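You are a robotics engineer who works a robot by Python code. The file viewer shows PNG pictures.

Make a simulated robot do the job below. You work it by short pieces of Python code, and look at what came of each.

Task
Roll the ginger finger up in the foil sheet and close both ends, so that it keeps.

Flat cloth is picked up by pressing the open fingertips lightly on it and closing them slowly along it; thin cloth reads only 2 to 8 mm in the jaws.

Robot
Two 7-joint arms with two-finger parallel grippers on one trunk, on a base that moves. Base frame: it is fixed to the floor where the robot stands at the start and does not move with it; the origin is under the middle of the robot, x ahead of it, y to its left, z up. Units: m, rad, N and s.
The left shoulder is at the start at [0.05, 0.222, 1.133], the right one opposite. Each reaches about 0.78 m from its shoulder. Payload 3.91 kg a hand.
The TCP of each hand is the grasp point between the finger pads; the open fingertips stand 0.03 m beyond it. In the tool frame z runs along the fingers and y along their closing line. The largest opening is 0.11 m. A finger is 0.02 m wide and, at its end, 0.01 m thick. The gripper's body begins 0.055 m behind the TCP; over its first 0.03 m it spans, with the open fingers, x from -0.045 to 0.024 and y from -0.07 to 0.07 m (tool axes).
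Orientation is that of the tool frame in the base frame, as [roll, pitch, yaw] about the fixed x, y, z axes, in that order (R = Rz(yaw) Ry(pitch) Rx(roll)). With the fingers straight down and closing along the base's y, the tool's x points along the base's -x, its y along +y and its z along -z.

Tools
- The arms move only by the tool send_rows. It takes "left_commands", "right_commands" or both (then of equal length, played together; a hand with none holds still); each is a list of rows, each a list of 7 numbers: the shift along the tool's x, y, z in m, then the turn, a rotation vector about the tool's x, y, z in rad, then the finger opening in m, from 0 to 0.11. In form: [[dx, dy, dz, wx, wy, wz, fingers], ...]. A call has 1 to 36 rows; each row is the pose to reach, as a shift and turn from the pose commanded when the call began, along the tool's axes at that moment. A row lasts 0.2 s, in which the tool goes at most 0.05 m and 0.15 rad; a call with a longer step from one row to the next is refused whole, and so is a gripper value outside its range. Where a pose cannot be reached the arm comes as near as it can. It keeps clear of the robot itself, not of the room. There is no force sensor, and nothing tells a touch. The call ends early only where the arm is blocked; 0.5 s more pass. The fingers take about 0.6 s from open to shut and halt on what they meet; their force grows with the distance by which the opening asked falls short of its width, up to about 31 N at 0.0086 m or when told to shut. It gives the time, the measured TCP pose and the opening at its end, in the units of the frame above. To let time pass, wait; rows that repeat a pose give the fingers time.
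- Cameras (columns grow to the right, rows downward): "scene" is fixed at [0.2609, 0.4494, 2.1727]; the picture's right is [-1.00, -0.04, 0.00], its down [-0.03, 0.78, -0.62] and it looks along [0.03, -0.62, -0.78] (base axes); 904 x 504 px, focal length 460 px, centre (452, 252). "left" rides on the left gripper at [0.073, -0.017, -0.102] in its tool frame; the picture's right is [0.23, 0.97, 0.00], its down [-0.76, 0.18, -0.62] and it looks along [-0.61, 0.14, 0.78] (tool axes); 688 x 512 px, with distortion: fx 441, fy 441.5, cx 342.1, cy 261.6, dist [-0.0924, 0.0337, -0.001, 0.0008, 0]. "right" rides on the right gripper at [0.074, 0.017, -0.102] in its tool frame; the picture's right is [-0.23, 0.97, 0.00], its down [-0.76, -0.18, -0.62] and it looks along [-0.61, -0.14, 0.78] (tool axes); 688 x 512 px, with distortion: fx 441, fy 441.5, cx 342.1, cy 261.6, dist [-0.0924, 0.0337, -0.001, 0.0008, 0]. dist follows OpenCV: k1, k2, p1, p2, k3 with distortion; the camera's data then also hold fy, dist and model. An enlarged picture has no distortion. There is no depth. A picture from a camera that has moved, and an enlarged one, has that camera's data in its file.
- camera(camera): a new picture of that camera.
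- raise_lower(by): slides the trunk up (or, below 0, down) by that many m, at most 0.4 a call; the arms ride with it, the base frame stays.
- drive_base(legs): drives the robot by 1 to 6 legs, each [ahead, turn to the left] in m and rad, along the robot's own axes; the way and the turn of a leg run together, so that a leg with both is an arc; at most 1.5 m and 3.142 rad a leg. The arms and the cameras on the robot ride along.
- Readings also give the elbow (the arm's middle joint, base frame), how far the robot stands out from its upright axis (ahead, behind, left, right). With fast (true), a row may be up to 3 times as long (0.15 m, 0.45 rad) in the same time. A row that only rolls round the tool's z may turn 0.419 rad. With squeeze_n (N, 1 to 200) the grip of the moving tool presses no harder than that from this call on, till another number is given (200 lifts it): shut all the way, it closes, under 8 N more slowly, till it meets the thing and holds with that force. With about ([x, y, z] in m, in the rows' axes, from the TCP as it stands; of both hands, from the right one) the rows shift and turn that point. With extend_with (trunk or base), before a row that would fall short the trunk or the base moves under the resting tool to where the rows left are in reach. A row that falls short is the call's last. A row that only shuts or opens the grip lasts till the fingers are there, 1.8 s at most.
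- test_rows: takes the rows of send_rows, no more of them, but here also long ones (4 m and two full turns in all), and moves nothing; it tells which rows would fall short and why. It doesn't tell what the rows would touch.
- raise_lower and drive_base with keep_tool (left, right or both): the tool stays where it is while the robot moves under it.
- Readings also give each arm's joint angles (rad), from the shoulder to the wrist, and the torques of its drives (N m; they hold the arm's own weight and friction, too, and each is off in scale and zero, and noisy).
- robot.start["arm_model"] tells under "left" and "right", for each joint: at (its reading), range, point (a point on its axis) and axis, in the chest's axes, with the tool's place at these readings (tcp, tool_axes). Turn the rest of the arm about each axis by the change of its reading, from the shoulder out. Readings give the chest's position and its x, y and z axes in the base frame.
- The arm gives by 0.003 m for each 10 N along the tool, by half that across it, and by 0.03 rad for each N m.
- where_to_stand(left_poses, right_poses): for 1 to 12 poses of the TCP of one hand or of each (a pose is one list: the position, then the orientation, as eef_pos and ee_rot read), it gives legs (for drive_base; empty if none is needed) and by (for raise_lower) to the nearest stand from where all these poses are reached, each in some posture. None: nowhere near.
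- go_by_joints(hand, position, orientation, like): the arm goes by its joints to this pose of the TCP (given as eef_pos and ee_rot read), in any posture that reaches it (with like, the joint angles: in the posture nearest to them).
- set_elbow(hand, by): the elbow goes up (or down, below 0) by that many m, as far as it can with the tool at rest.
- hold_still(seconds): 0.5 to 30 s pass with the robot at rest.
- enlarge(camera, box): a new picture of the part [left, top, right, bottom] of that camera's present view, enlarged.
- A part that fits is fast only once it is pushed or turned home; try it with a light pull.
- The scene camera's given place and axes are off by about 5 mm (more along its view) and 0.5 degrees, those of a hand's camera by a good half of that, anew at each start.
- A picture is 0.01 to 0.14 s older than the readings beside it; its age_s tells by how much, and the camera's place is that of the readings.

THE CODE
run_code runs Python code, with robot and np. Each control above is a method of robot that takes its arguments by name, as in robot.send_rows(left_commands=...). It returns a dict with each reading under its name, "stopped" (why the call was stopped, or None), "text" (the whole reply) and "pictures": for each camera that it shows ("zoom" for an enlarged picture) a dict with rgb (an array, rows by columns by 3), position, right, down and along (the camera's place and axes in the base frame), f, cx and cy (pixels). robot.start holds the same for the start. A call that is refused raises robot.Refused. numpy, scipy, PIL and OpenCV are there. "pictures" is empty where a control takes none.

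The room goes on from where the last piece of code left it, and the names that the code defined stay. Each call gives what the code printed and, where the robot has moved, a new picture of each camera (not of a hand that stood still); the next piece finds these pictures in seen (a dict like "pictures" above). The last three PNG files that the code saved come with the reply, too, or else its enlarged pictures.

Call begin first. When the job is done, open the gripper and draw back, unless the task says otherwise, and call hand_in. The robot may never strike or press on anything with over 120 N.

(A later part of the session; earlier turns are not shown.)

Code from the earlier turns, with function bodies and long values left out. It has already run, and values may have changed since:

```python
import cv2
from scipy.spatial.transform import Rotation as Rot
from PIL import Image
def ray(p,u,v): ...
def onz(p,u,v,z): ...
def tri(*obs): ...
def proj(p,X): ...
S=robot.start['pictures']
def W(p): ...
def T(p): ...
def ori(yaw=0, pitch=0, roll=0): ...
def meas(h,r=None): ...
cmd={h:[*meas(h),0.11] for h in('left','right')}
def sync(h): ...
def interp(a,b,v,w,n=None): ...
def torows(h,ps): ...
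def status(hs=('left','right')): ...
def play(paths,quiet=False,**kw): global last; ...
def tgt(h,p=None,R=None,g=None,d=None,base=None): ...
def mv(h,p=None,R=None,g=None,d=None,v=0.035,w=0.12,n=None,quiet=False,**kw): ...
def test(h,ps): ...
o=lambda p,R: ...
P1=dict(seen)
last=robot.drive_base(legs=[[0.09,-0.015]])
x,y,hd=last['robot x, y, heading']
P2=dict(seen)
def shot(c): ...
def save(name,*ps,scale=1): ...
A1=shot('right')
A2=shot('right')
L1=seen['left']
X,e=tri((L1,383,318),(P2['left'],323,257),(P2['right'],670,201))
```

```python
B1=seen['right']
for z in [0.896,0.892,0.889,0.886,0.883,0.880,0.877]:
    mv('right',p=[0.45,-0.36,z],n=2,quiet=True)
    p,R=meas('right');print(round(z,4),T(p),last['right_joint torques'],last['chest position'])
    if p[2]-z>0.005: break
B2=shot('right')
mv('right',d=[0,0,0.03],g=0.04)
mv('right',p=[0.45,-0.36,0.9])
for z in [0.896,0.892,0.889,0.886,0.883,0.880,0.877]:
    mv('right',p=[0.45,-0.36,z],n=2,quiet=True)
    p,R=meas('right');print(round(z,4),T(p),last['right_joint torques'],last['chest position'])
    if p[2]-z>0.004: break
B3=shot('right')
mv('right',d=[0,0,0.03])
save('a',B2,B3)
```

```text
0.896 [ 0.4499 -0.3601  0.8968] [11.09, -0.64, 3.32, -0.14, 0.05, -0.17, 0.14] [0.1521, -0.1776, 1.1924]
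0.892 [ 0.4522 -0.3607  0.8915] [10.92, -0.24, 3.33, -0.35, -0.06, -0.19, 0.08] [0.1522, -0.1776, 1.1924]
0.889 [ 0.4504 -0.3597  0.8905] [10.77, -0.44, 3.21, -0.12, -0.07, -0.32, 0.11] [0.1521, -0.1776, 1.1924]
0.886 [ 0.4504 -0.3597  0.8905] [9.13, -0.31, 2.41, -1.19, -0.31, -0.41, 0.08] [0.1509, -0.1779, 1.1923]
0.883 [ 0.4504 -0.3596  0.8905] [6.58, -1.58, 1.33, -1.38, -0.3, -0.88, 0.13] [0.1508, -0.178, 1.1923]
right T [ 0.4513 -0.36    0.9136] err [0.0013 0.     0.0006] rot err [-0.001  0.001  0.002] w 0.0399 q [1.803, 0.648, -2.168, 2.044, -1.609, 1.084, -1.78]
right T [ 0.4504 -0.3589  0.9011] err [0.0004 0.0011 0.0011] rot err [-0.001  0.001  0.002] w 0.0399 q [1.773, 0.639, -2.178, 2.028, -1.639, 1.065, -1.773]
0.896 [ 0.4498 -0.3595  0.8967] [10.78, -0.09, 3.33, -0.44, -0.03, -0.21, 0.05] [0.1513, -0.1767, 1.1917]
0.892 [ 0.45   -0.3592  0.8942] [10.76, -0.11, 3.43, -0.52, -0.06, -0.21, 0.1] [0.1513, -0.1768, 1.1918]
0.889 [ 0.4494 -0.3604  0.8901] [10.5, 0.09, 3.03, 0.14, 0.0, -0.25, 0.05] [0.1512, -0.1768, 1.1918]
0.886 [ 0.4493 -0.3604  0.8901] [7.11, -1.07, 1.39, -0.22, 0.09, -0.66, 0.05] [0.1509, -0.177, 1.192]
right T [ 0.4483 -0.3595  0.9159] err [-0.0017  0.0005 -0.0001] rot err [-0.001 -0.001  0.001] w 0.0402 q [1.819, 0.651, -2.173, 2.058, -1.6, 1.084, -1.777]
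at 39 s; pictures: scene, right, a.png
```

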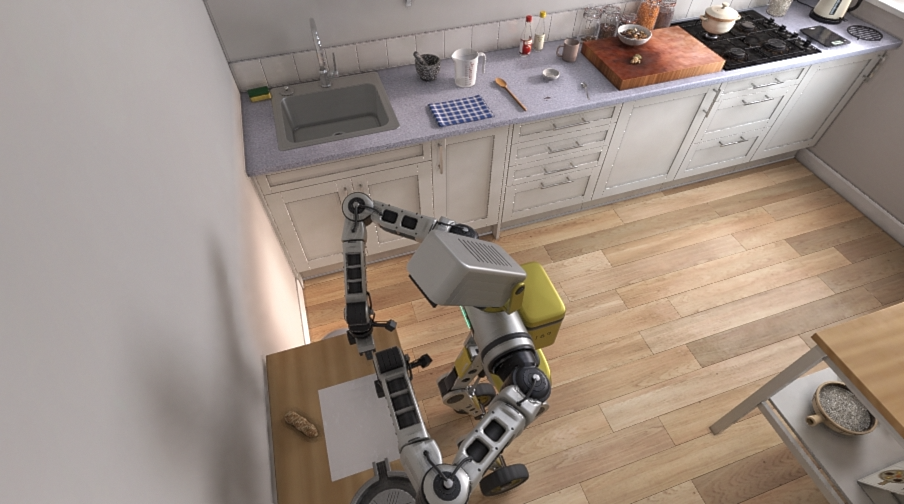

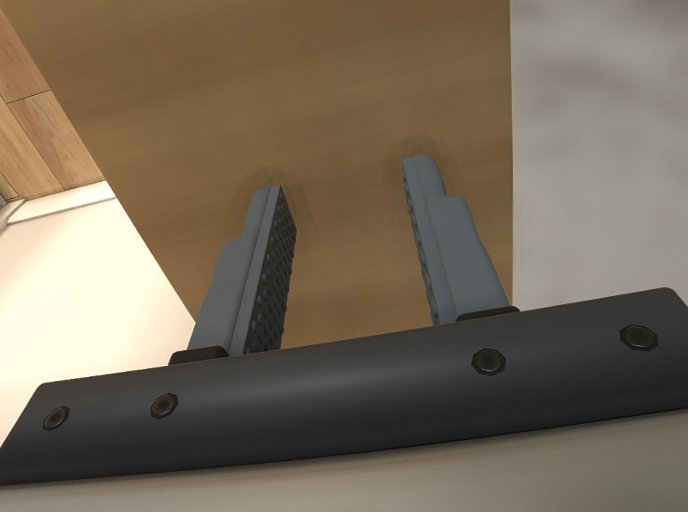

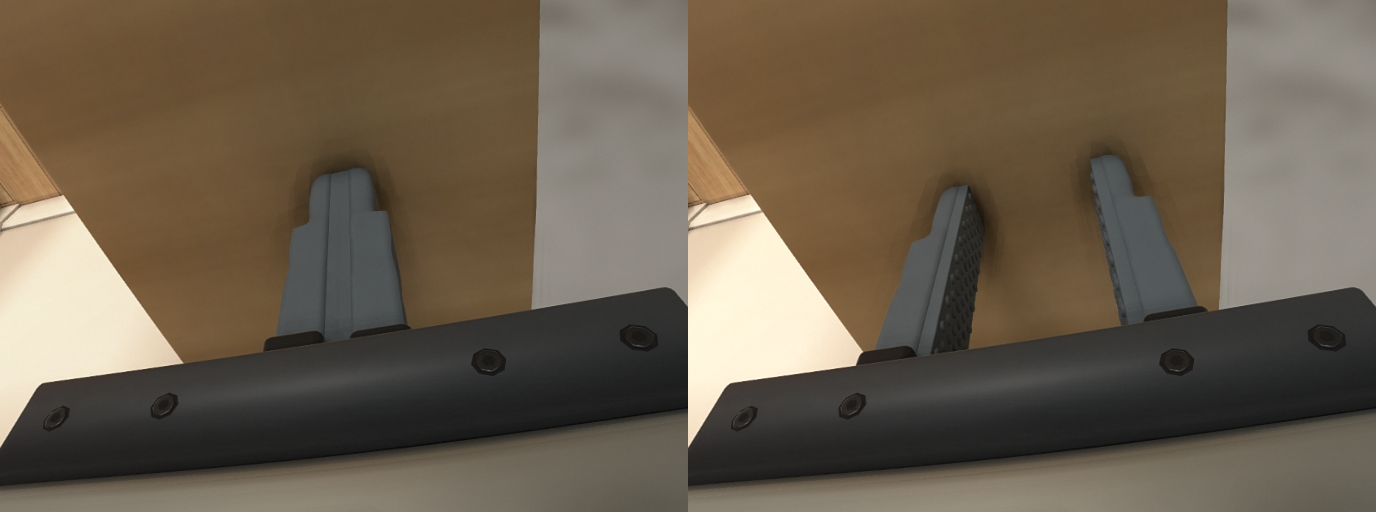

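```python
ZT=0.860
cal=[('right',P2['right']),('right',A1),('right',A2),('left',P2['left']),('left',L1)]
mv('left',p=[0.33,0.02,1.15],R=ori(0,0));cal.append(('left',shot('left')))
mv('right',p=[0.42,-0.33,1.05],g=0.11)
for p,R in [([0.45,-0.20,1.08],ori(0,5)),([0.48,-0.28,1.05],ori(45,0)),([0.47,-0.2,1.06],ori(-45,0)),([0.48,-0.14,1.06],ori(-90,0))]:
    mv('right',p=p,R=R);robot.hold_still(seconds=0.5);cal.append(('right',shot('right')))
mv('right',p=[0.40,-0.42,1.1],R=ori(0,0));cal.append(('right',shot('right')))
for p,R in [([0.45,-0.16,1.08],ori(0,5)),([0.48,-0.10,1.08],ori(-45,0)),([0.47,-0.17,1.06],ori(45,0)),([0.48,-0.20,1.06],ori(90,0))]:
    mv('left',p=p,R=R);robot.hold_still(seconds=0.5);cal.append(('left',shot('left')))
mv('left',p=[0.35,-0.05,1.12],R=ori(0,0))
PT=dict(nr=[0.396,-0.293],fr=[0.616,-0.293],nl=[0.396,-0.034],fl=[0.616,-0.032],tnr=[0.347,-0.454],tfr=[0.75,-0.455])
ims=[];obs=[]
for i,(h,p) in enumerate(cal):
    im=p['rgb'].copy();g=cv2.cvtColor(im,cv2.COLOR_RGB2HSV)[...,1].astype(np.float32)
    for k,X in PT.items():
        if k[0]=='t': continue
        X=W([*X,ZT])
        if (X-p['position'])@p['along']<0.05: continue
        u,v=proj(p,X)[0]
        if 10<u<678 and 10<v<330:
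            c=cv2.cornerSubPix(g,np.array([[[u,v]]],np.float32),(9,9),(-1,-1),(3,40,0.01))[0,0]
            obs.append((i,k,*c))
            cv2.circle(im,(int(c[0]),int(c[1])),7,(255,0,0),1);cv2.putText(im,f'{len(obs)-1}',(int(c[0])+8,int(c[1])+5),0,0.7,(255,255,0),2)
            cv2.circle(im,(int(u),int(v)),2,(0,255,0),-1)
    ims.append(im[:360])
while len(ims)%3: ims.append(ims[0]*0)
save('a',np.vstack([np.hstack(ims[i:i+3]) for i in range(0,len(ims),3)]))
```

```text
left T [0.3276 0.0185 1.1477] err [-0.0024 -0.0015 -0.0023] rot err [ 0.001 -0.    -0.004] w 0.1101 q [2.124, 1.216, -1.491, 2.405, -0.986, 1.813, -1.888]
right T [ 0.4194 -0.3285  1.048 ] err [-0.0006  0.0015 -0.002 ] rot err [-0.008 -0.004 -0.   ] w 0.11 q [2.08, 0.639, -1.951, 2.159, -1.264, 1.311, -1.726]
right T [ 0.4486 -0.1992  1.0804] err [-0.0014  0.0008  0.0004] rot err [-0.003  0.002  0.   ] w 0.11 q [2.021, 0.197, -1.82, 1.691, -1.056, 1.398, -1.749]
right T [ 0.4795 -0.2792  1.0502] err [-0.0005  0.0008  0.0002] rot err [-0.005 -0.003  0.004] w 0.11 q [1.932, 0.456, -1.827, 1.845, -1.286, 1.401, -2.595]
right T [ 0.4693 -0.1994  1.0581] err [-0.0007  0.0006 -0.0019] rot err [-0.004  0.001  0.003] w 0.11 q [2.056, 0.168, -1.932, 1.691, -1.107, 1.278, -0.983]
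right T [ 0.4795 -0.139   1.0612] err [-0.0005  0.001   0.0012] rot err [-0.004  0.001  0.001] w 0.11 q [2.1, -0.059, -2.0, 1.456, -0.958, 1.241, -0.265]
right T [ 0.3989 -0.4201  1.1015] err [-0.0011 -0.0001  0.0015] rot err [-0.002 -0.002  0.003] w 0.11 q [2.243, 1.011, -1.925, 2.267, -1.164, 1.531, -1.946]
left T [ 0.4488 -0.1598  1.0779] err [-0.0012  0.0002 -0.0021] rot err [0.002 0.004 0.001] w 0.1101 q [1.89, 0.449, -1.689, 1.854, -1.203, 1.532, -1.78]
left T [ 0.4788 -0.0994  1.0787] err [-0.0012  0.0006 -0.0013] rot err [0.003 0.001 0.   ] w 0.1101 q [1.838, 0.63, -1.639, 1.89, -1.337, 1.59, -2.686]
left T [ 0.4685 -0.171   1.0591] err [-0.0015 -0.001  -0.0009] rot err [ 0.006  0.002 -0.002] w 0.1101 q [1.906, 0.398, -1.761, 1.827, -1.286, 1.447, -0.991]
left T [ 0.4795 -0.2005  1.0601] err [-0.0005 -0.0005  0.0001] rot err [0.003 0.002 0.001] w 0.1101 q [1.943, 0.284, -1.819, 1.724, -1.234, 1.389, -0.218]
left T [ 0.3494 -0.0483  1.1211] err [-0.0006  0.0017  0.0011] rot err [ 0.002 -0.001 -0.006] w 0.1101 q [2.016, 0.932, -1.525, 2.372, -1.098, 1.658, -1.695]
at 70 s; pictures: scene, right, left
```

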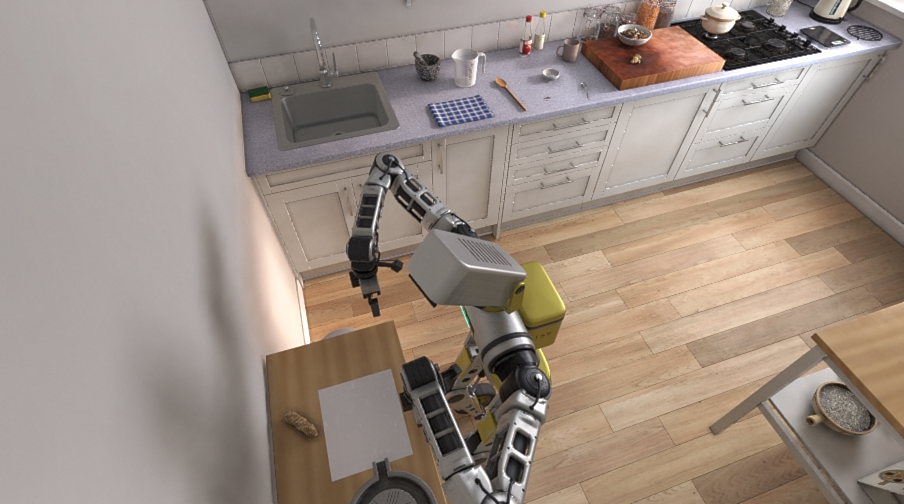

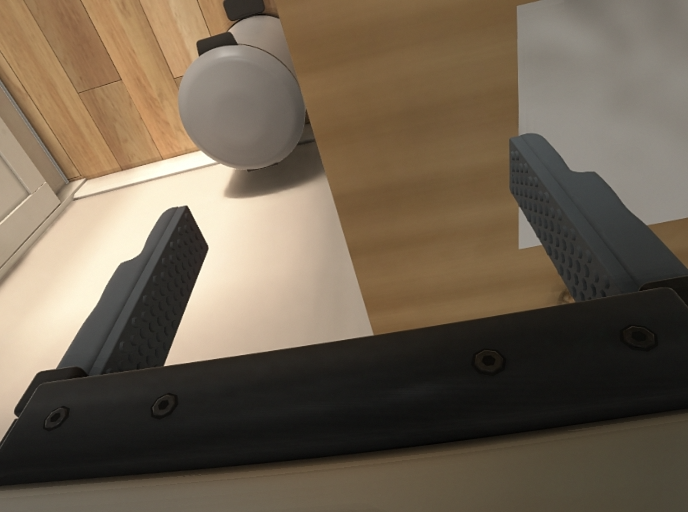

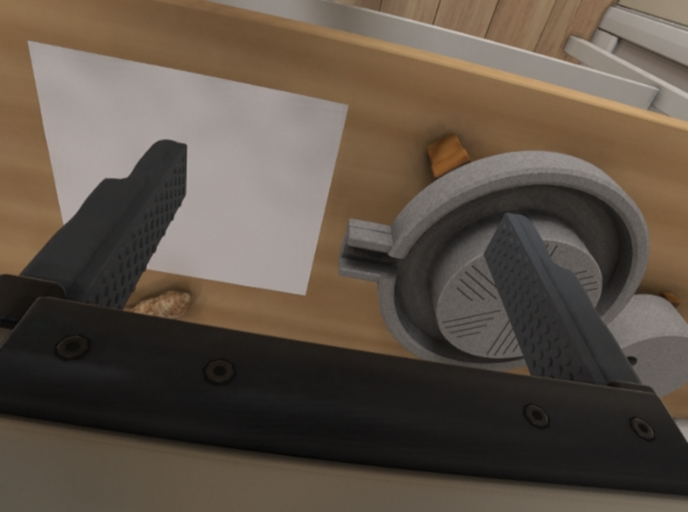

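View /workdir/runs/start0/a.png

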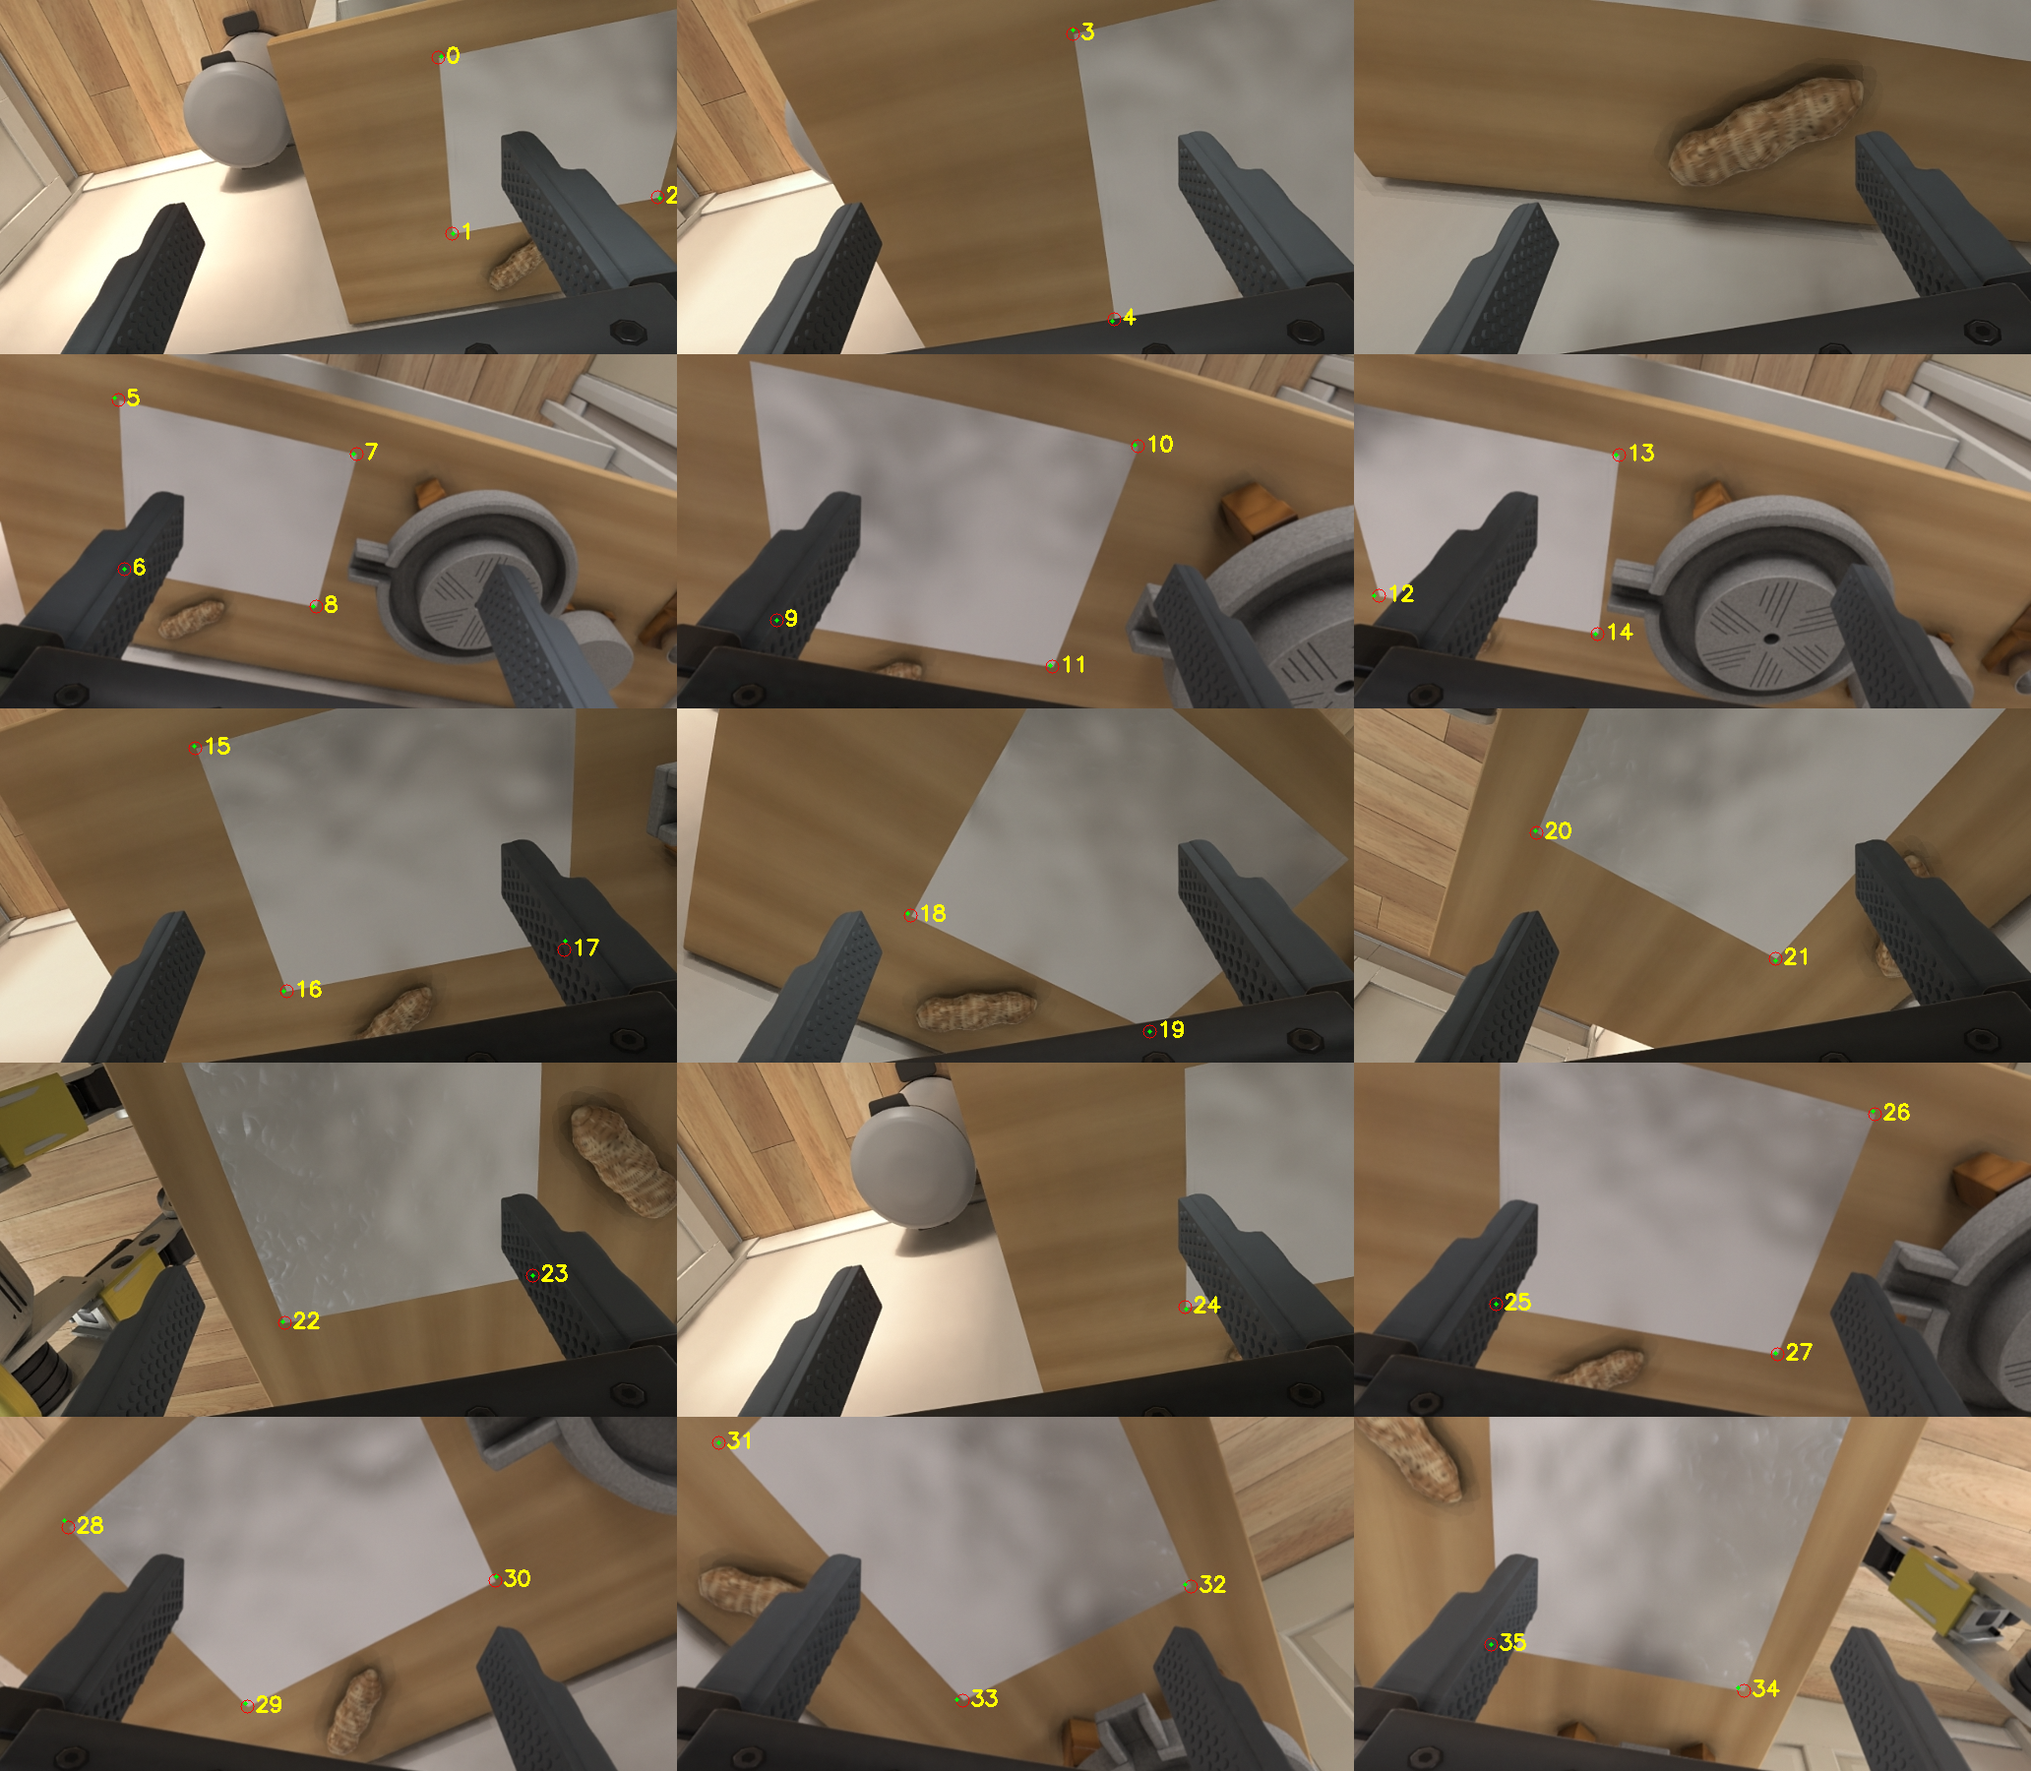

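```python
from scipy.optimize import least_squares
bad={4,6,9,17,19,23,25,31,35}
O=[o_ for j,o_ in enumerate(obs) if j not in bad]
def corr(p,c):
    M=np.stack([p['right'],p['down'],p['along']],1)
    U,_,Vt=np.linalg.svd(M);M=U@Vt
    q=dict(p);q['position']=np.array(p['position'])+M@c[:3]
    M2=M@Rot.from_rotvec(c[3:]).as_matrix()
    q['right'],q['down'],q['along']=M2.T
    return q
ks=['nr','fr','nl','fl']
def res(x):
    C={'right':x[:6],'left':x[6:12]};Xs=dict(zip(ks,x[12:].reshape(4,2)))
    r=[]
    for i,k,u,v in O:
        h,p=cal[i];r+=list(proj(corr(p,C[h]),W([*Xs[k],ZT+0.001]))[0]-[u,v])
    r+=list(x[:12]/np.array([.003]*3+[.005]*3+[.003]*3+[.005]*3))
    return np.array(r)
s=least_squares(res,np.r_[np.zeros(12),np.array([PT[k] for k in ks]).ravel()],loss='soft_l1',x_scale=0.01)
print(s.x[:12].reshape(2,6));print(s.x[12:].reshape(4,2));print(np.round(res(s.x),1))
CC={'right':s.x[:6],'left':s.x[6:12]}
def shot(c):
    p=robot.camera(camera=c)['pictures'][c]
    return corr(p,CC[c]) if c in CC else p
def sn(c): return corr(seen[c],CC[c]) if c in CC else seen[c]
def zoom(c,box):
    p=robot.enlarge(camera=c,box=box)['pictures']['zoom']
    return corr(p,CC[c]) if c in CC else p
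cr=lambda p:corr(p,CC['right']);cl=lambda p:corr(p,CC['left'])
print('tnr',T(onz(cr(A1),72,18,ZT)),T(onz(cr(P2['right']),271,42,ZT)),'tfr',T(onz(cr(A2),20,178,ZT)))
print('edge',T(onz(cl(seen['left']),400,53,ZT)),T(onz(cl(seen['left']),680,118,ZT)))
a=cr(A2)
for z in (0.876,):
    print('ginger',T(onz(a,324,173,z)),T(onz(a,518,90,z)),'w',T(onz(a,405,103,z)),T(onz(a,425,165,z)))
    b=cr(cal[7][1]);print(T(onz(b,243,310,z)),T(onz(b,366,302,z)),'w',T(onz(b,305,290,z)),T(onz(b,305,327,z)))
print(tri((a,324,173),(b,243,310)),tri((a,518,90),(b,366,302)))
```

```text
[[-0.0022  0.0003 -0.0041 -0.0005  0.0038  0.0011]
 [-0.0011 -0.0036 -0.0047 -0.0018 -0.0018 -0.0055]]
[[ 0.3956 -0.2942]
 [ 0.6156 -0.292 ]
 [ 0.392  -0.0351]
 [ 0.6127 -0.0322]]
[ 0.9  0.1  0.6 -0.3 -0.5 -0.7 -0.8 -0.4  0.   1.5 -0.8  0.  -0.1 -0.
 -0.   0.2 -0.4 -0.2 -0.1  0.3 -0.7  0.5 -0.3  0.3 -0.1 -0.3 -0.7 -0.5
 -0.1 -1.2  0.5  1.4  0.4  1.1 -0.2  0.3  0.4  1.7  0.5 -1.  -0.  -0.4
  0.4 -1.8  0.9 -1.5  0.8 -0.8 -0.7  0.8 -0.9  0.5  0.9  0.8 -0.7  0.1
 -1.4 -0.1  0.8  0.2 -0.4 -1.2 -1.6 -0.4 -0.4 -1.1]
tnr [ 0.3479 -0.4559  0.86  ] [ 0.3452 -0.4583  0.86  ] tfr [ 0.7529 -0.4515  0.86  ]
edge [ 0.3425 -0.006   0.86  ] [0.3319 0.2474 0.86  ]
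ginger [ 0.7009 -0.2445  0.876 ] [ 0.6304 -0.1603  0.876 ] w [ 0.6461 -0.2101  0.876 ] [ 0.6854 -0.1895  0.876 ]
[ 0.7013 -0.2462  0.876 ] [ 0.6341 -0.1576  0.876 ] w [ 0.6501 -0.2105  0.876 ] [ 0.691  -0.1878  0.876 ]
(array([0.7493, 0.0193, 0.8689]), [0.0, 0.0]) (array([0.629 , 0.0433, 0.9142]), [0.0, 0.0])
at 70 s; pictures: none, as the robot has not moved
```

```python
TH=np.deg2rad(21.2);RT=Rot.from_euler('z',TH).as_matrix()
def wait(t=0.5):
    global last
    last=robot.hold_still(seconds=t)
mv('right',p=[0.45,-0.225,0.95],R=ori(0,0),g=0.11)
mv('right',p=[0.45,-0.225,0.90],v=0.02)
for z in [0.896,0.893,0.891,0.889]:
    mv('right',p=[0.45,-0.225,z],n=2,quiet=True)
    p,R=meas('right');print(round(z,4),T(p),last['right_joint torques'])
a=shot('right')
mv('right',d=[-0.02,-0.025,0],v=0.006)
save('a',a)
```

```text
right T [ 0.4496 -0.2206  0.951 ] err [-0.0004  0.0044  0.001 ] rot err [ 0.001 -0.001 -0.007] w 0.11 q [1.81, 0.208, -1.993, 1.81, -1.415, 1.161, -1.616]
right T [ 0.4482 -0.2255  0.8991] err [-0.0018 -0.0005 -0.0009] rot err [0.002 0.001 0.001] w 0.11 q [1.71, 0.185, -2.066, 1.772, -1.52, 1.086, -1.604]
0.896 [ 0.4504 -0.2249  0.8967] [11.92, 0.93, 3.54, -0.8, -0.01, -0.19, 0.02]
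0.893 [ 0.4491 -0.2242  0.893 ] [12.36, 0.47, 3.56, -0.97, -0.03, -0.21, 0.05]
0.891 [ 0.4501 -0.2227  0.8917] [12.03, 1.52, 3.88, -0.86, -0.04, -0.07, 0.08]
0.889 [ 0.4502 -0.2248  0.8909] [11.61, 0.83, 3.15, -1.05, -0.08, -0.04, 0.17]
right T [ 0.432  -0.2487  0.8902] err [0.002  0.0013 0.0012] rot err [ 0.001 -0.003  0.005] w 0.1099 q [1.735, 0.246, -2.121, 1.887, -1.573, 1.038, -1.548]
at 77 s; pictures: scene, right, a.png
```

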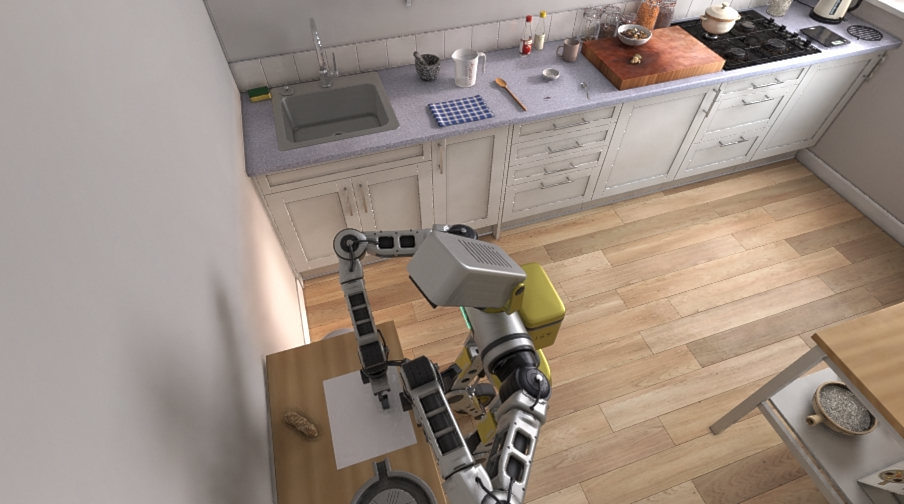

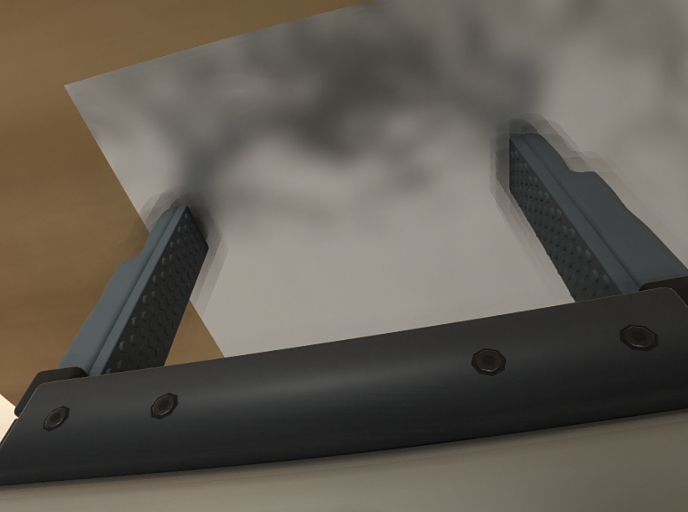

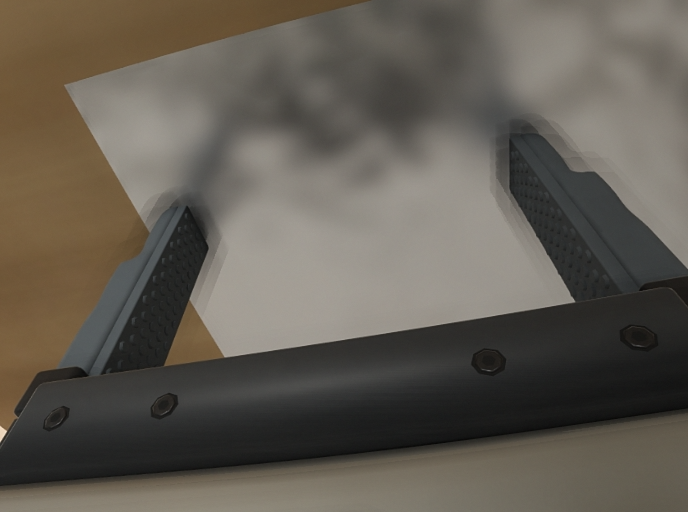

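```python
import time
t0=time.time()
mv('right',p=[0.368,-0.29,0.889],v=0.007)
mv('right',d=[0,0,0.03],v=0.008)
mv('right',p=[0.36,-0.30,1.03],R=ori(0,10))
print(time.time()-t0)
```

```text
right T [ 0.3697 -0.2888  0.8915] err [0.0017 0.0012 0.0025] rot err [ 0.001 -0.003  0.005] w 0.11 q [1.77, 0.36, -2.187, 2.182, -1.738, 1.021, -1.333]
right T [ 0.3677 -0.2916  0.9209] err [-0.0003 -0.0016  0.0019] rot err [ 0.001 -0.001  0.005] w 0.11 q [1.836, 0.384, -2.149, 2.22, -1.66, 1.045, -1.356]
right T [ 0.3596 -0.3032  1.0296] err [-0.0004 -0.0032 -0.0004] rot err [-0.001 -0.003  0.005] w 0.11 q [2.012, 0.539, -1.927, 2.21, -1.145, 1.264, -1.635]
34.938029527664185
at 83 s; pictures: scene, right
```

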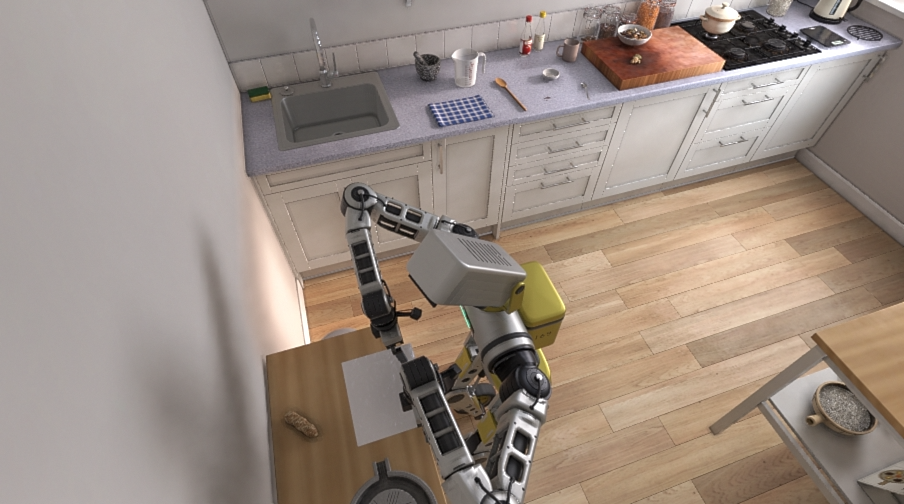

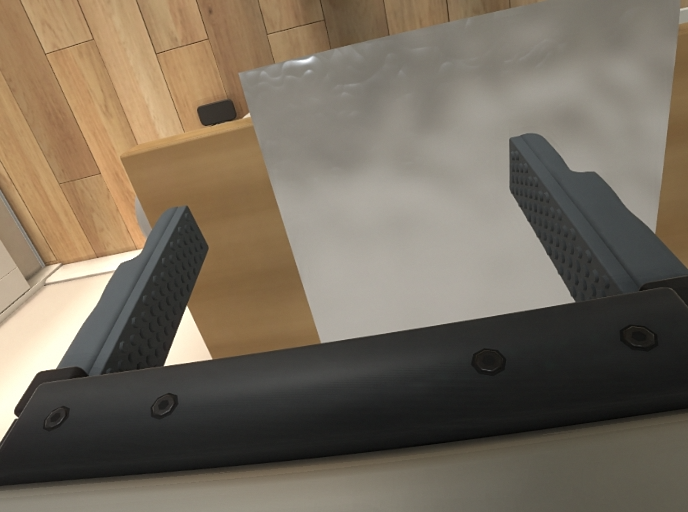

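```python
p=sn('right')
print('nr',T(onz(p,239,73,ZT)),'edge cross',T(onz(p,253,123,ZT)),'tnr',T(onz(p,122,158,ZT)),T(onz(p,320,343,ZT)),T(onz(p,679,0,ZT)),T(onz(p,657,228,ZT)))
def ty(R,a): return R@Rot.from_euler('y',a,degrees=True).as_matrix()
def tx(R,a): return R@Rot.from_euler('x',a,degrees=True).as_matrix()
def tz(R,a): return R@Rot.from_euler('z',a,degrees=True).as_matrix()
G=np.array([0.664,-0.210,0.876])
for a,b in [(0,-10),(-10,-8),(-15,-8),(-10,-12)]:
    R=ty(ori(-52,b),a)
    tip=G+[0,0,-0.007]
    P=tip-0.03*T(R[:,2])
    print(a,b,T(R[:,2]),T(R[:,1]),P)
    hov=tgt('right',P+[0,0,0.08],R)
    test('right',interp(cmd['right'],hov,0.1,0.3)+interp(hov,tgt('right',P,R),0.02,0.3))
```

```text
nr [ 0.312  -0.3633  0.86  ] edge cross [ 0.3431 -0.364   0.86  ] tnr [ 0.3445 -0.4601  0.86  ] [ 0.5256 -0.3653  0.86  ] [ 0.3267 -0.1041  0.86  ] [ 0.4732 -0.1016  0.86  ]
0 -10 [ 0.1736  0.     -0.9848] [0.776  0.6157 0.1368] [ 0.6588 -0.21    0.8985]
every row is in reach
-10 -8 [ 0.2429 -0.1368 -0.9603] [0.7803 0.6157 0.1097] [ 0.6567 -0.2059  0.8978]
every row is in reach
-15 -8 [ 0.2922 -0.204  -0.9343] [0.7803 0.6157 0.1097] [ 0.6552 -0.2039  0.897 ]
every row is in reach
-10 -12 [ 0.3093 -0.1368 -0.9411] [0.7708 0.6157 0.1638] [ 0.6547 -0.2059  0.8972]
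every row is in reach
at 83 s; pictures: scene
```

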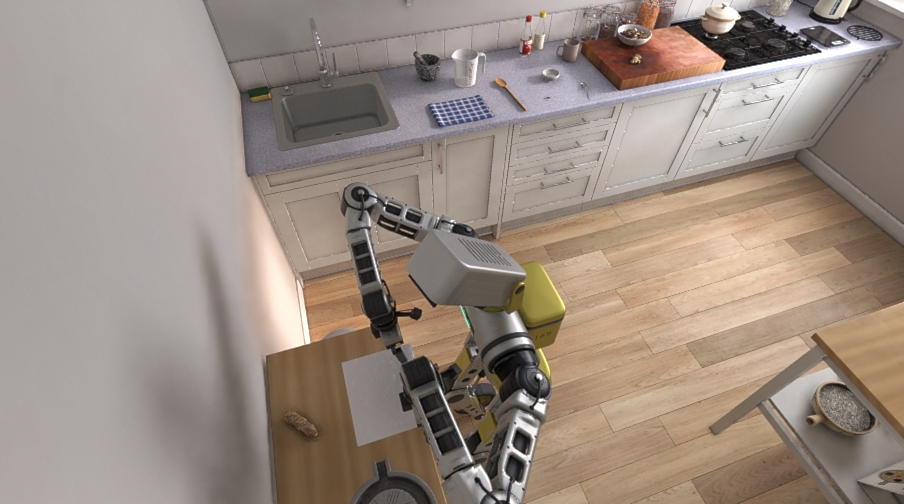

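```python
mv('left',p=[0.30,0.02,1.15])
Rg=ori(-52,-10)
Pg=G+[0,0,-0.008]-0.03*T(Rg[:,2])
mv('right',p=Pg+[-0.06,0,0.08],R=Rg,g=0.06)
mv('right',p=Pg-0.04*T(Rg[:,2]),v=0.02)
def mark(p,pts,col=(0,255,0),im=None):
    im=p['rgb'].copy() if im is None else im
    for X in pts:
        u,v=proj(p,W(X))[0];cv2.circle(im,(int(round(u)),int(round(v))),3,col,-1)
    return im
p=shot('right')
ax=np.array([-0.616,0.788,0])
save('a',mark(p,[G,G+0.055*ax,G-0.055*ax]))
```

```text
left T [0.2998 0.0237 1.1502] err [-0.0002  0.0037  0.0002] rot err [ 0.002 -0.004 -0.003] w 0.1101 q [2.124, 1.286, -1.408, 2.484, -0.911, 1.845, -1.854]
right T [ 0.5967 -0.2093  0.9786] err [-0.0021  0.0007  0.0011] rot err [-0.004  0.006 -0.001] w 0.0598 q [1.824, 0.047, -2.061, 1.255, -1.323, 1.145, -1.101]
right T [ 0.6507 -0.2103  0.9375] err [-0.0012 -0.0003  0.0006] rot err [-0.004  0.007  0.004] w 0.0598 q [1.653, -0.061, -2.059, 0.876, -1.318, 1.148, -1.33]
at 87 s; pictures: scene, right, left, a.png
```

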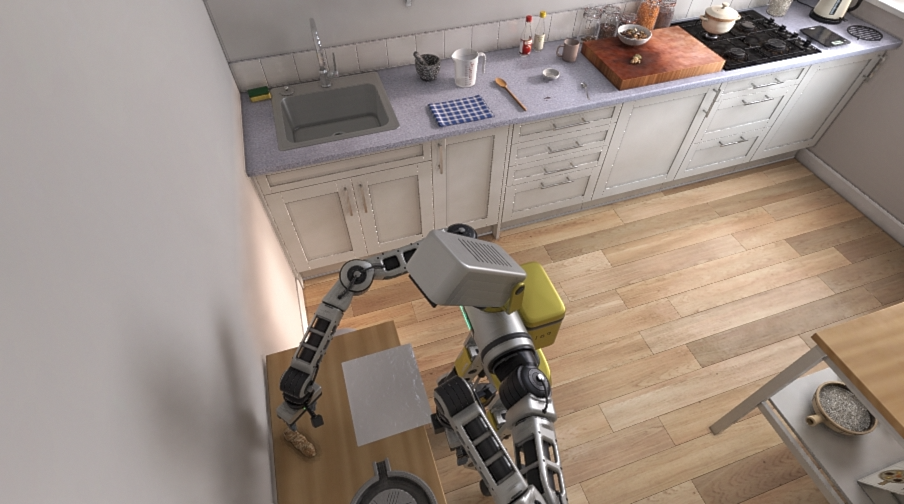

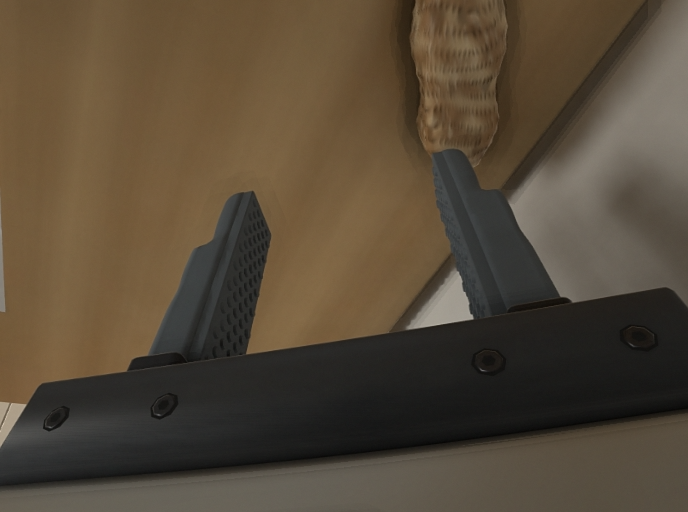

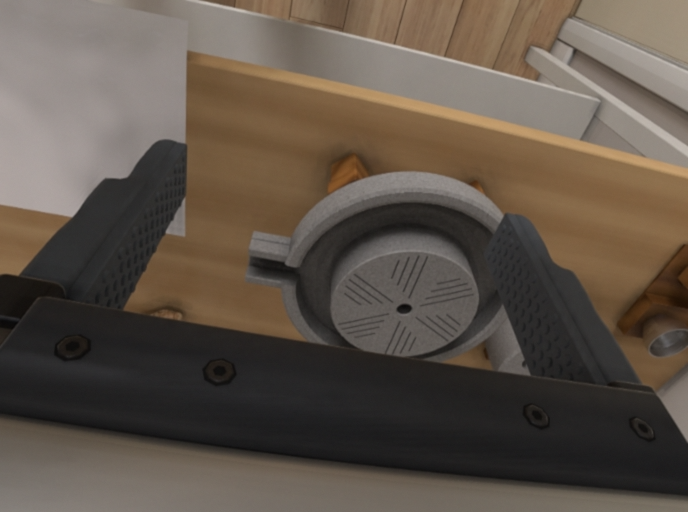

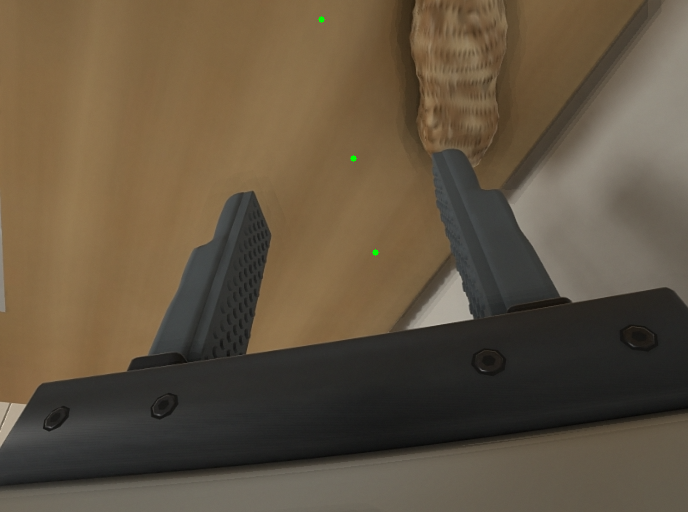

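```python
pa=p
mv('right',p=[0.62,-0.16,1.0],v=0.025)
p=shot('right')
z=zoom('scene',[265,410,345,475])
print({k:v for k,v in z.items() if k in('f','cx','cy')})
```

```text
right T [ 0.6206 -0.1595  1.0012] err [0.0006 0.0005 0.0012] rot err [-0.004  0.004  0.001] w 0.0598 q [1.78, -0.14, -2.014, 0.937, -1.265, 1.241, -1.218]
{'f': 3569.6, 'cx': 1591.8, 'cy': -1225.1}
at 88 s; pictures: scene, right, 107_zoom.png
```

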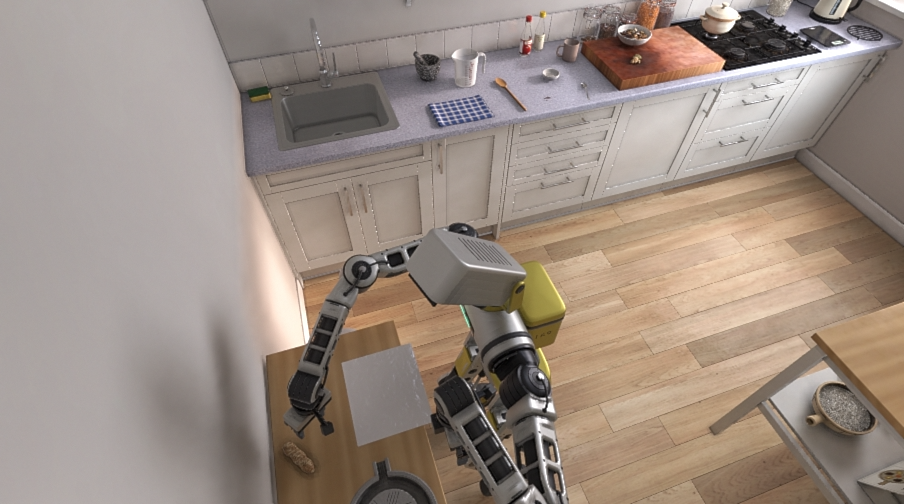

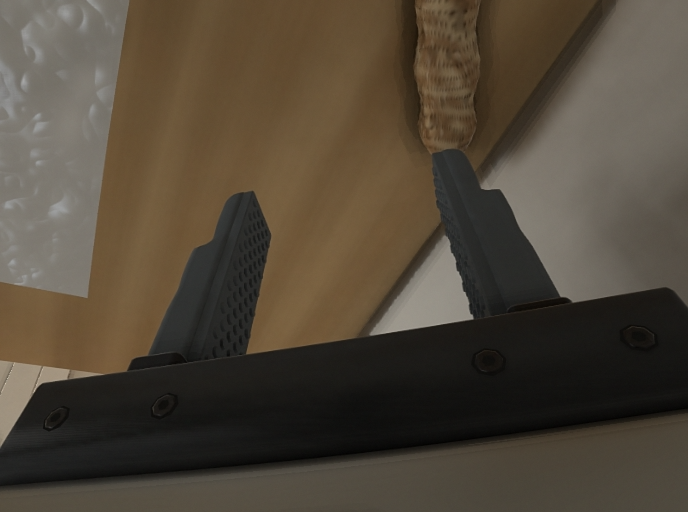

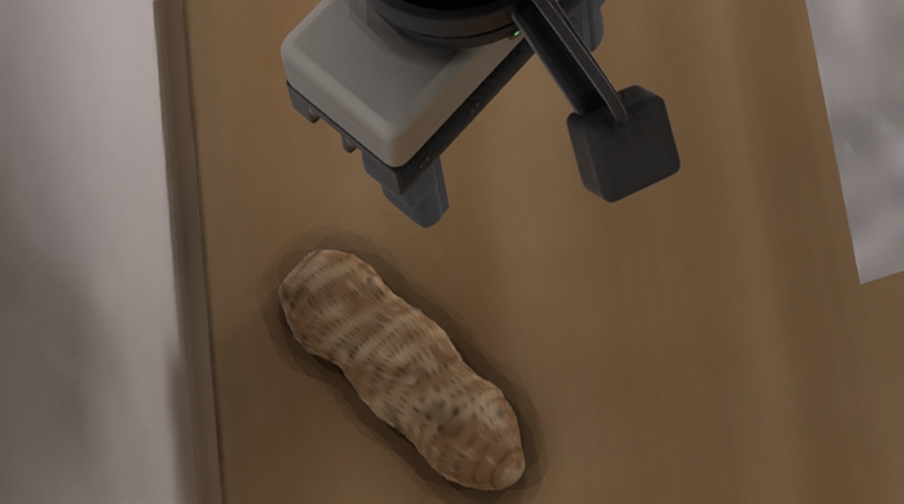

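```python
print(T(onz(z,300,266,0.876)),T(onz(z,516,477,0.876)))
wait(1.5)
z=zoom('scene',[265,410,345,475])
mv('left',p=[0.52,-0.02,1.10],R=ori(0,-15))
```

```text
[ 0.7126 -0.1713  0.876 ] [ 0.6512 -0.0784  0.876 ]
left T [ 0.519  -0.0198  1.101 ] err [-0.001   0.0002  0.001 ] rot err [0.003 0.003 0.003] w 0.1101 q [1.885, 0.899, -1.628, 1.974, -1.548, 1.546, -2.068]
at 92 s; pictures: scene, left, 110_zoom.png
```

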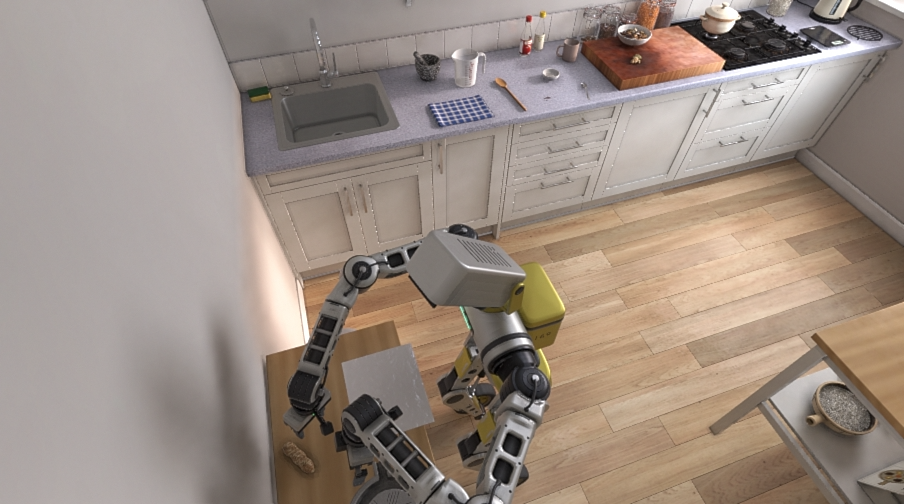

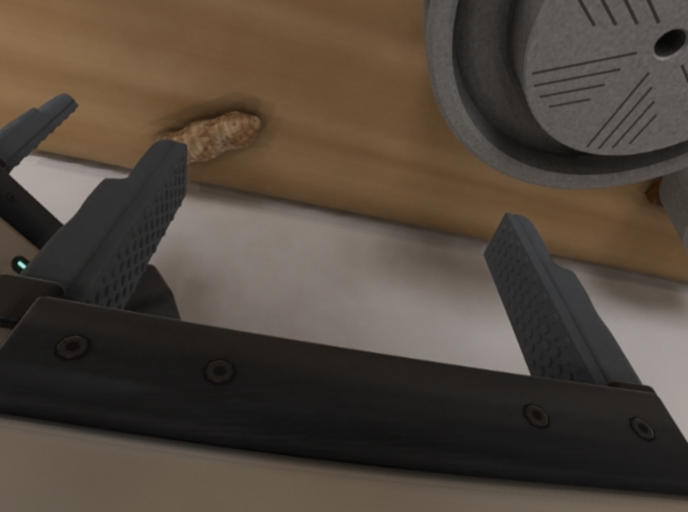

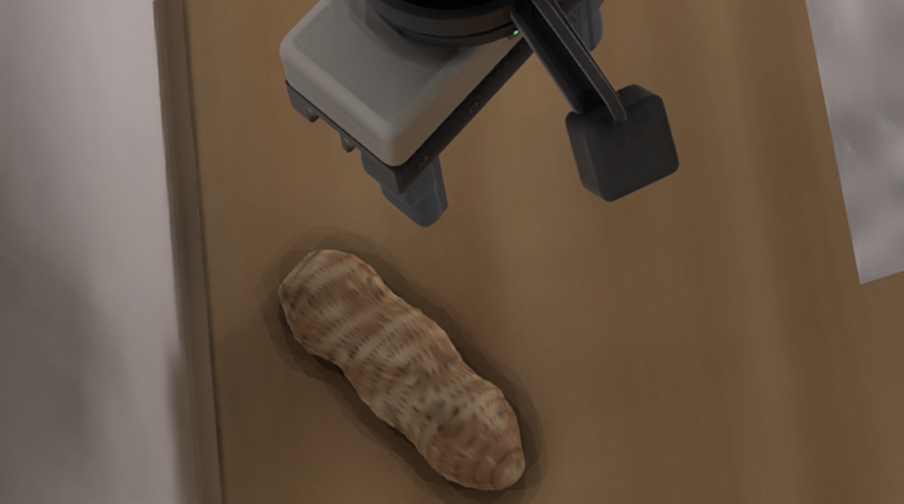

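```python
print(T(onz(sn('left'),260,122,0.876)))
G=np.array([0.682,-0.125,0.876]);ax=np.array([-0.551,0.834,0])
for h,R in [('right',tx(ori(-56.5,0),15)),('right',tx(ori(-56.5,0),-15)),('right',tx(ori(-56.5,0),20)),('left',ori(123.5,-12)),('left',ori(-56.5,-12))]:
    P=G+[0,0,-0.008]-0.03*T(R[:,2])
    print(h,T(R[:,2]),T(R[:,1]),P)
    hov=tgt(h,P+[-0.03,0,0.06],R)
    st=cmd[h]
    if h=='left': 
        mid=tgt(h,[0.6,-0.05,1.05],ori(30,-12));pre=interp(st,mid,0.1,0.3);st=mid
    else: pre=[]
    test(h,pre+interp(st,hov,0.1,0.3)+interp(hov,tgt(h,P,R),0.02,0.3))
```

```text
[ 0.6509 -0.0742  0.876 ]
right [-0.2158 -0.1429 -0.9659] [ 0.8055  0.5331 -0.2588] [ 0.6885 -0.1207  0.897 ]
right hand would fall short: row 1, 2, 3, 4, 5, 6 (row 1: joint 2 at its end (1 is at the shoulder); short by 0.011 m and 0.052 rad; no clear posture reaches the last pose from here; it does with the base 0.3 m ahead and 0.0 to the left; with extend_with the robot looks for a place from which the rows are in reach)
right [ 0.2158  0.1429 -0.9659] [0.8055 0.5331 0.2588] [ 0.6755 -0.1293  0.897 ]
right hand would fall short: row 5 (row 5: joint 2 at its end (1 is at the shoulder); short by 0.014 m and 0.0 rad; the last pose is in reach with the trunk moved by -0.05 m; with extend_with the robot looks for a place from which the rows are in reach)
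right [-0.2852 -0.1888 -0.9397] [ 0.7836  0.5187 -0.342 ] [ 0.6906 -0.1193  0.8962]
right hand would fall short: row 1, 2, 3, 4, 5, 6 (row 1: joint 2 at its end (1 is at the shoulder); short by 0.015 m and 0.105 rad; no clear posture reaches the last pose from here; it does with the base 0.3 m ahead and 0.0 to the left; with extend_with the robot looks for a place from which the rows are in reach)
left [ 0.2079  0.     -0.9781] [-0.8157 -0.5519 -0.1734] [ 0.6758 -0.125   0.8973]
left hand would fall short: row 4, 5, 6, 7, 8, 9, 10, 11, 12 (row 4: the arm would meet the other arm; short by 0.014 m and 0.175 rad; the last pose is in reach with the trunk moved by -0.35 m; with extend_with the robot looks for a place from which the rows are in reach)
left [ 0.2079  0.     -0.9781] [0.8157 0.5519 0.1734] [ 0.6758 -0.125   0.8973]
left hand would fall short: row 6, 7, 8, 9, 10, 11, 12 (row 6: the arm would meet the other arm; short by 0.024 m and 0.279 rad; the last pose is in reach with the trunk moved by -0.35 m; with extend_with the robot looks for a place from which the rows are in reach)
at 92 s; pictures: scene
```

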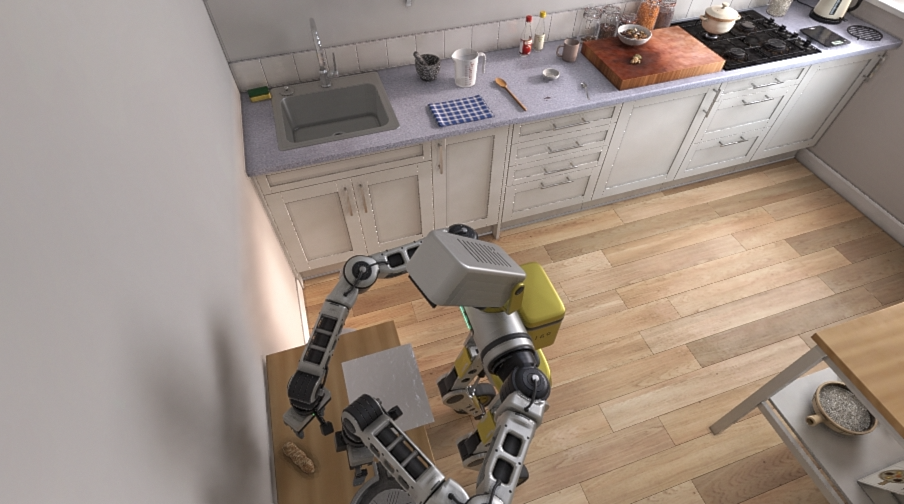

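```python
mv('right',p=[0.40,-0.45,1.06],R=ori(45,0))
Rg=ori(123.5,-12)
Pg=G+[0,0,-0.008]-0.03*T(Rg[:,2])
mv('left',p=[0.56,-0.12,1.06],R=ori(60,-12),g=0.06)
mv('left',p=Pg+[-0.04,0,0.10],R=Rg)
mv('left',p=Pg-0.045*T(Rg[:,2]),v=0.02)
p=shot('left')
save('a',mark(p,[G,G+0.055*ax,G-0.055*ax]))
```

```text
right T [ 0.4022 -0.4482  1.0591] err [ 0.0022  0.0018 -0.0009] rot err [ 0.002 -0.002  0.002] w 0.0598 q [2.159, 1.103, -1.998, 2.286, -1.311, 1.485, -2.813]
left T [ 0.5601 -0.1212  1.0582] err [ 0.0001 -0.0012 -0.0018] rot err [-0.001  0.005  0.   ] w 0.0596 q [1.777, 0.527, -1.674, 1.7, -1.581, 1.471, -0.92]
left T [ 0.6368 -0.1233  0.9961] err [ 0.001   0.0017 -0.0012] rot err [0.005 0.005 0.   ] w 0.0596 q [1.618, 0.379, -1.691, 1.314, -1.67, 1.367, -0.035]
left T [ 0.6666 -0.1236  0.9386] err [ 0.0002  0.0014 -0.0028] rot err [ 0.005  0.004 -0.003] w 0.0596 q [1.51, 0.286, -1.717, 1.093, -1.707, 1.264, -0.145]
at 101 s; pictures: scene, right, left, a.png
```

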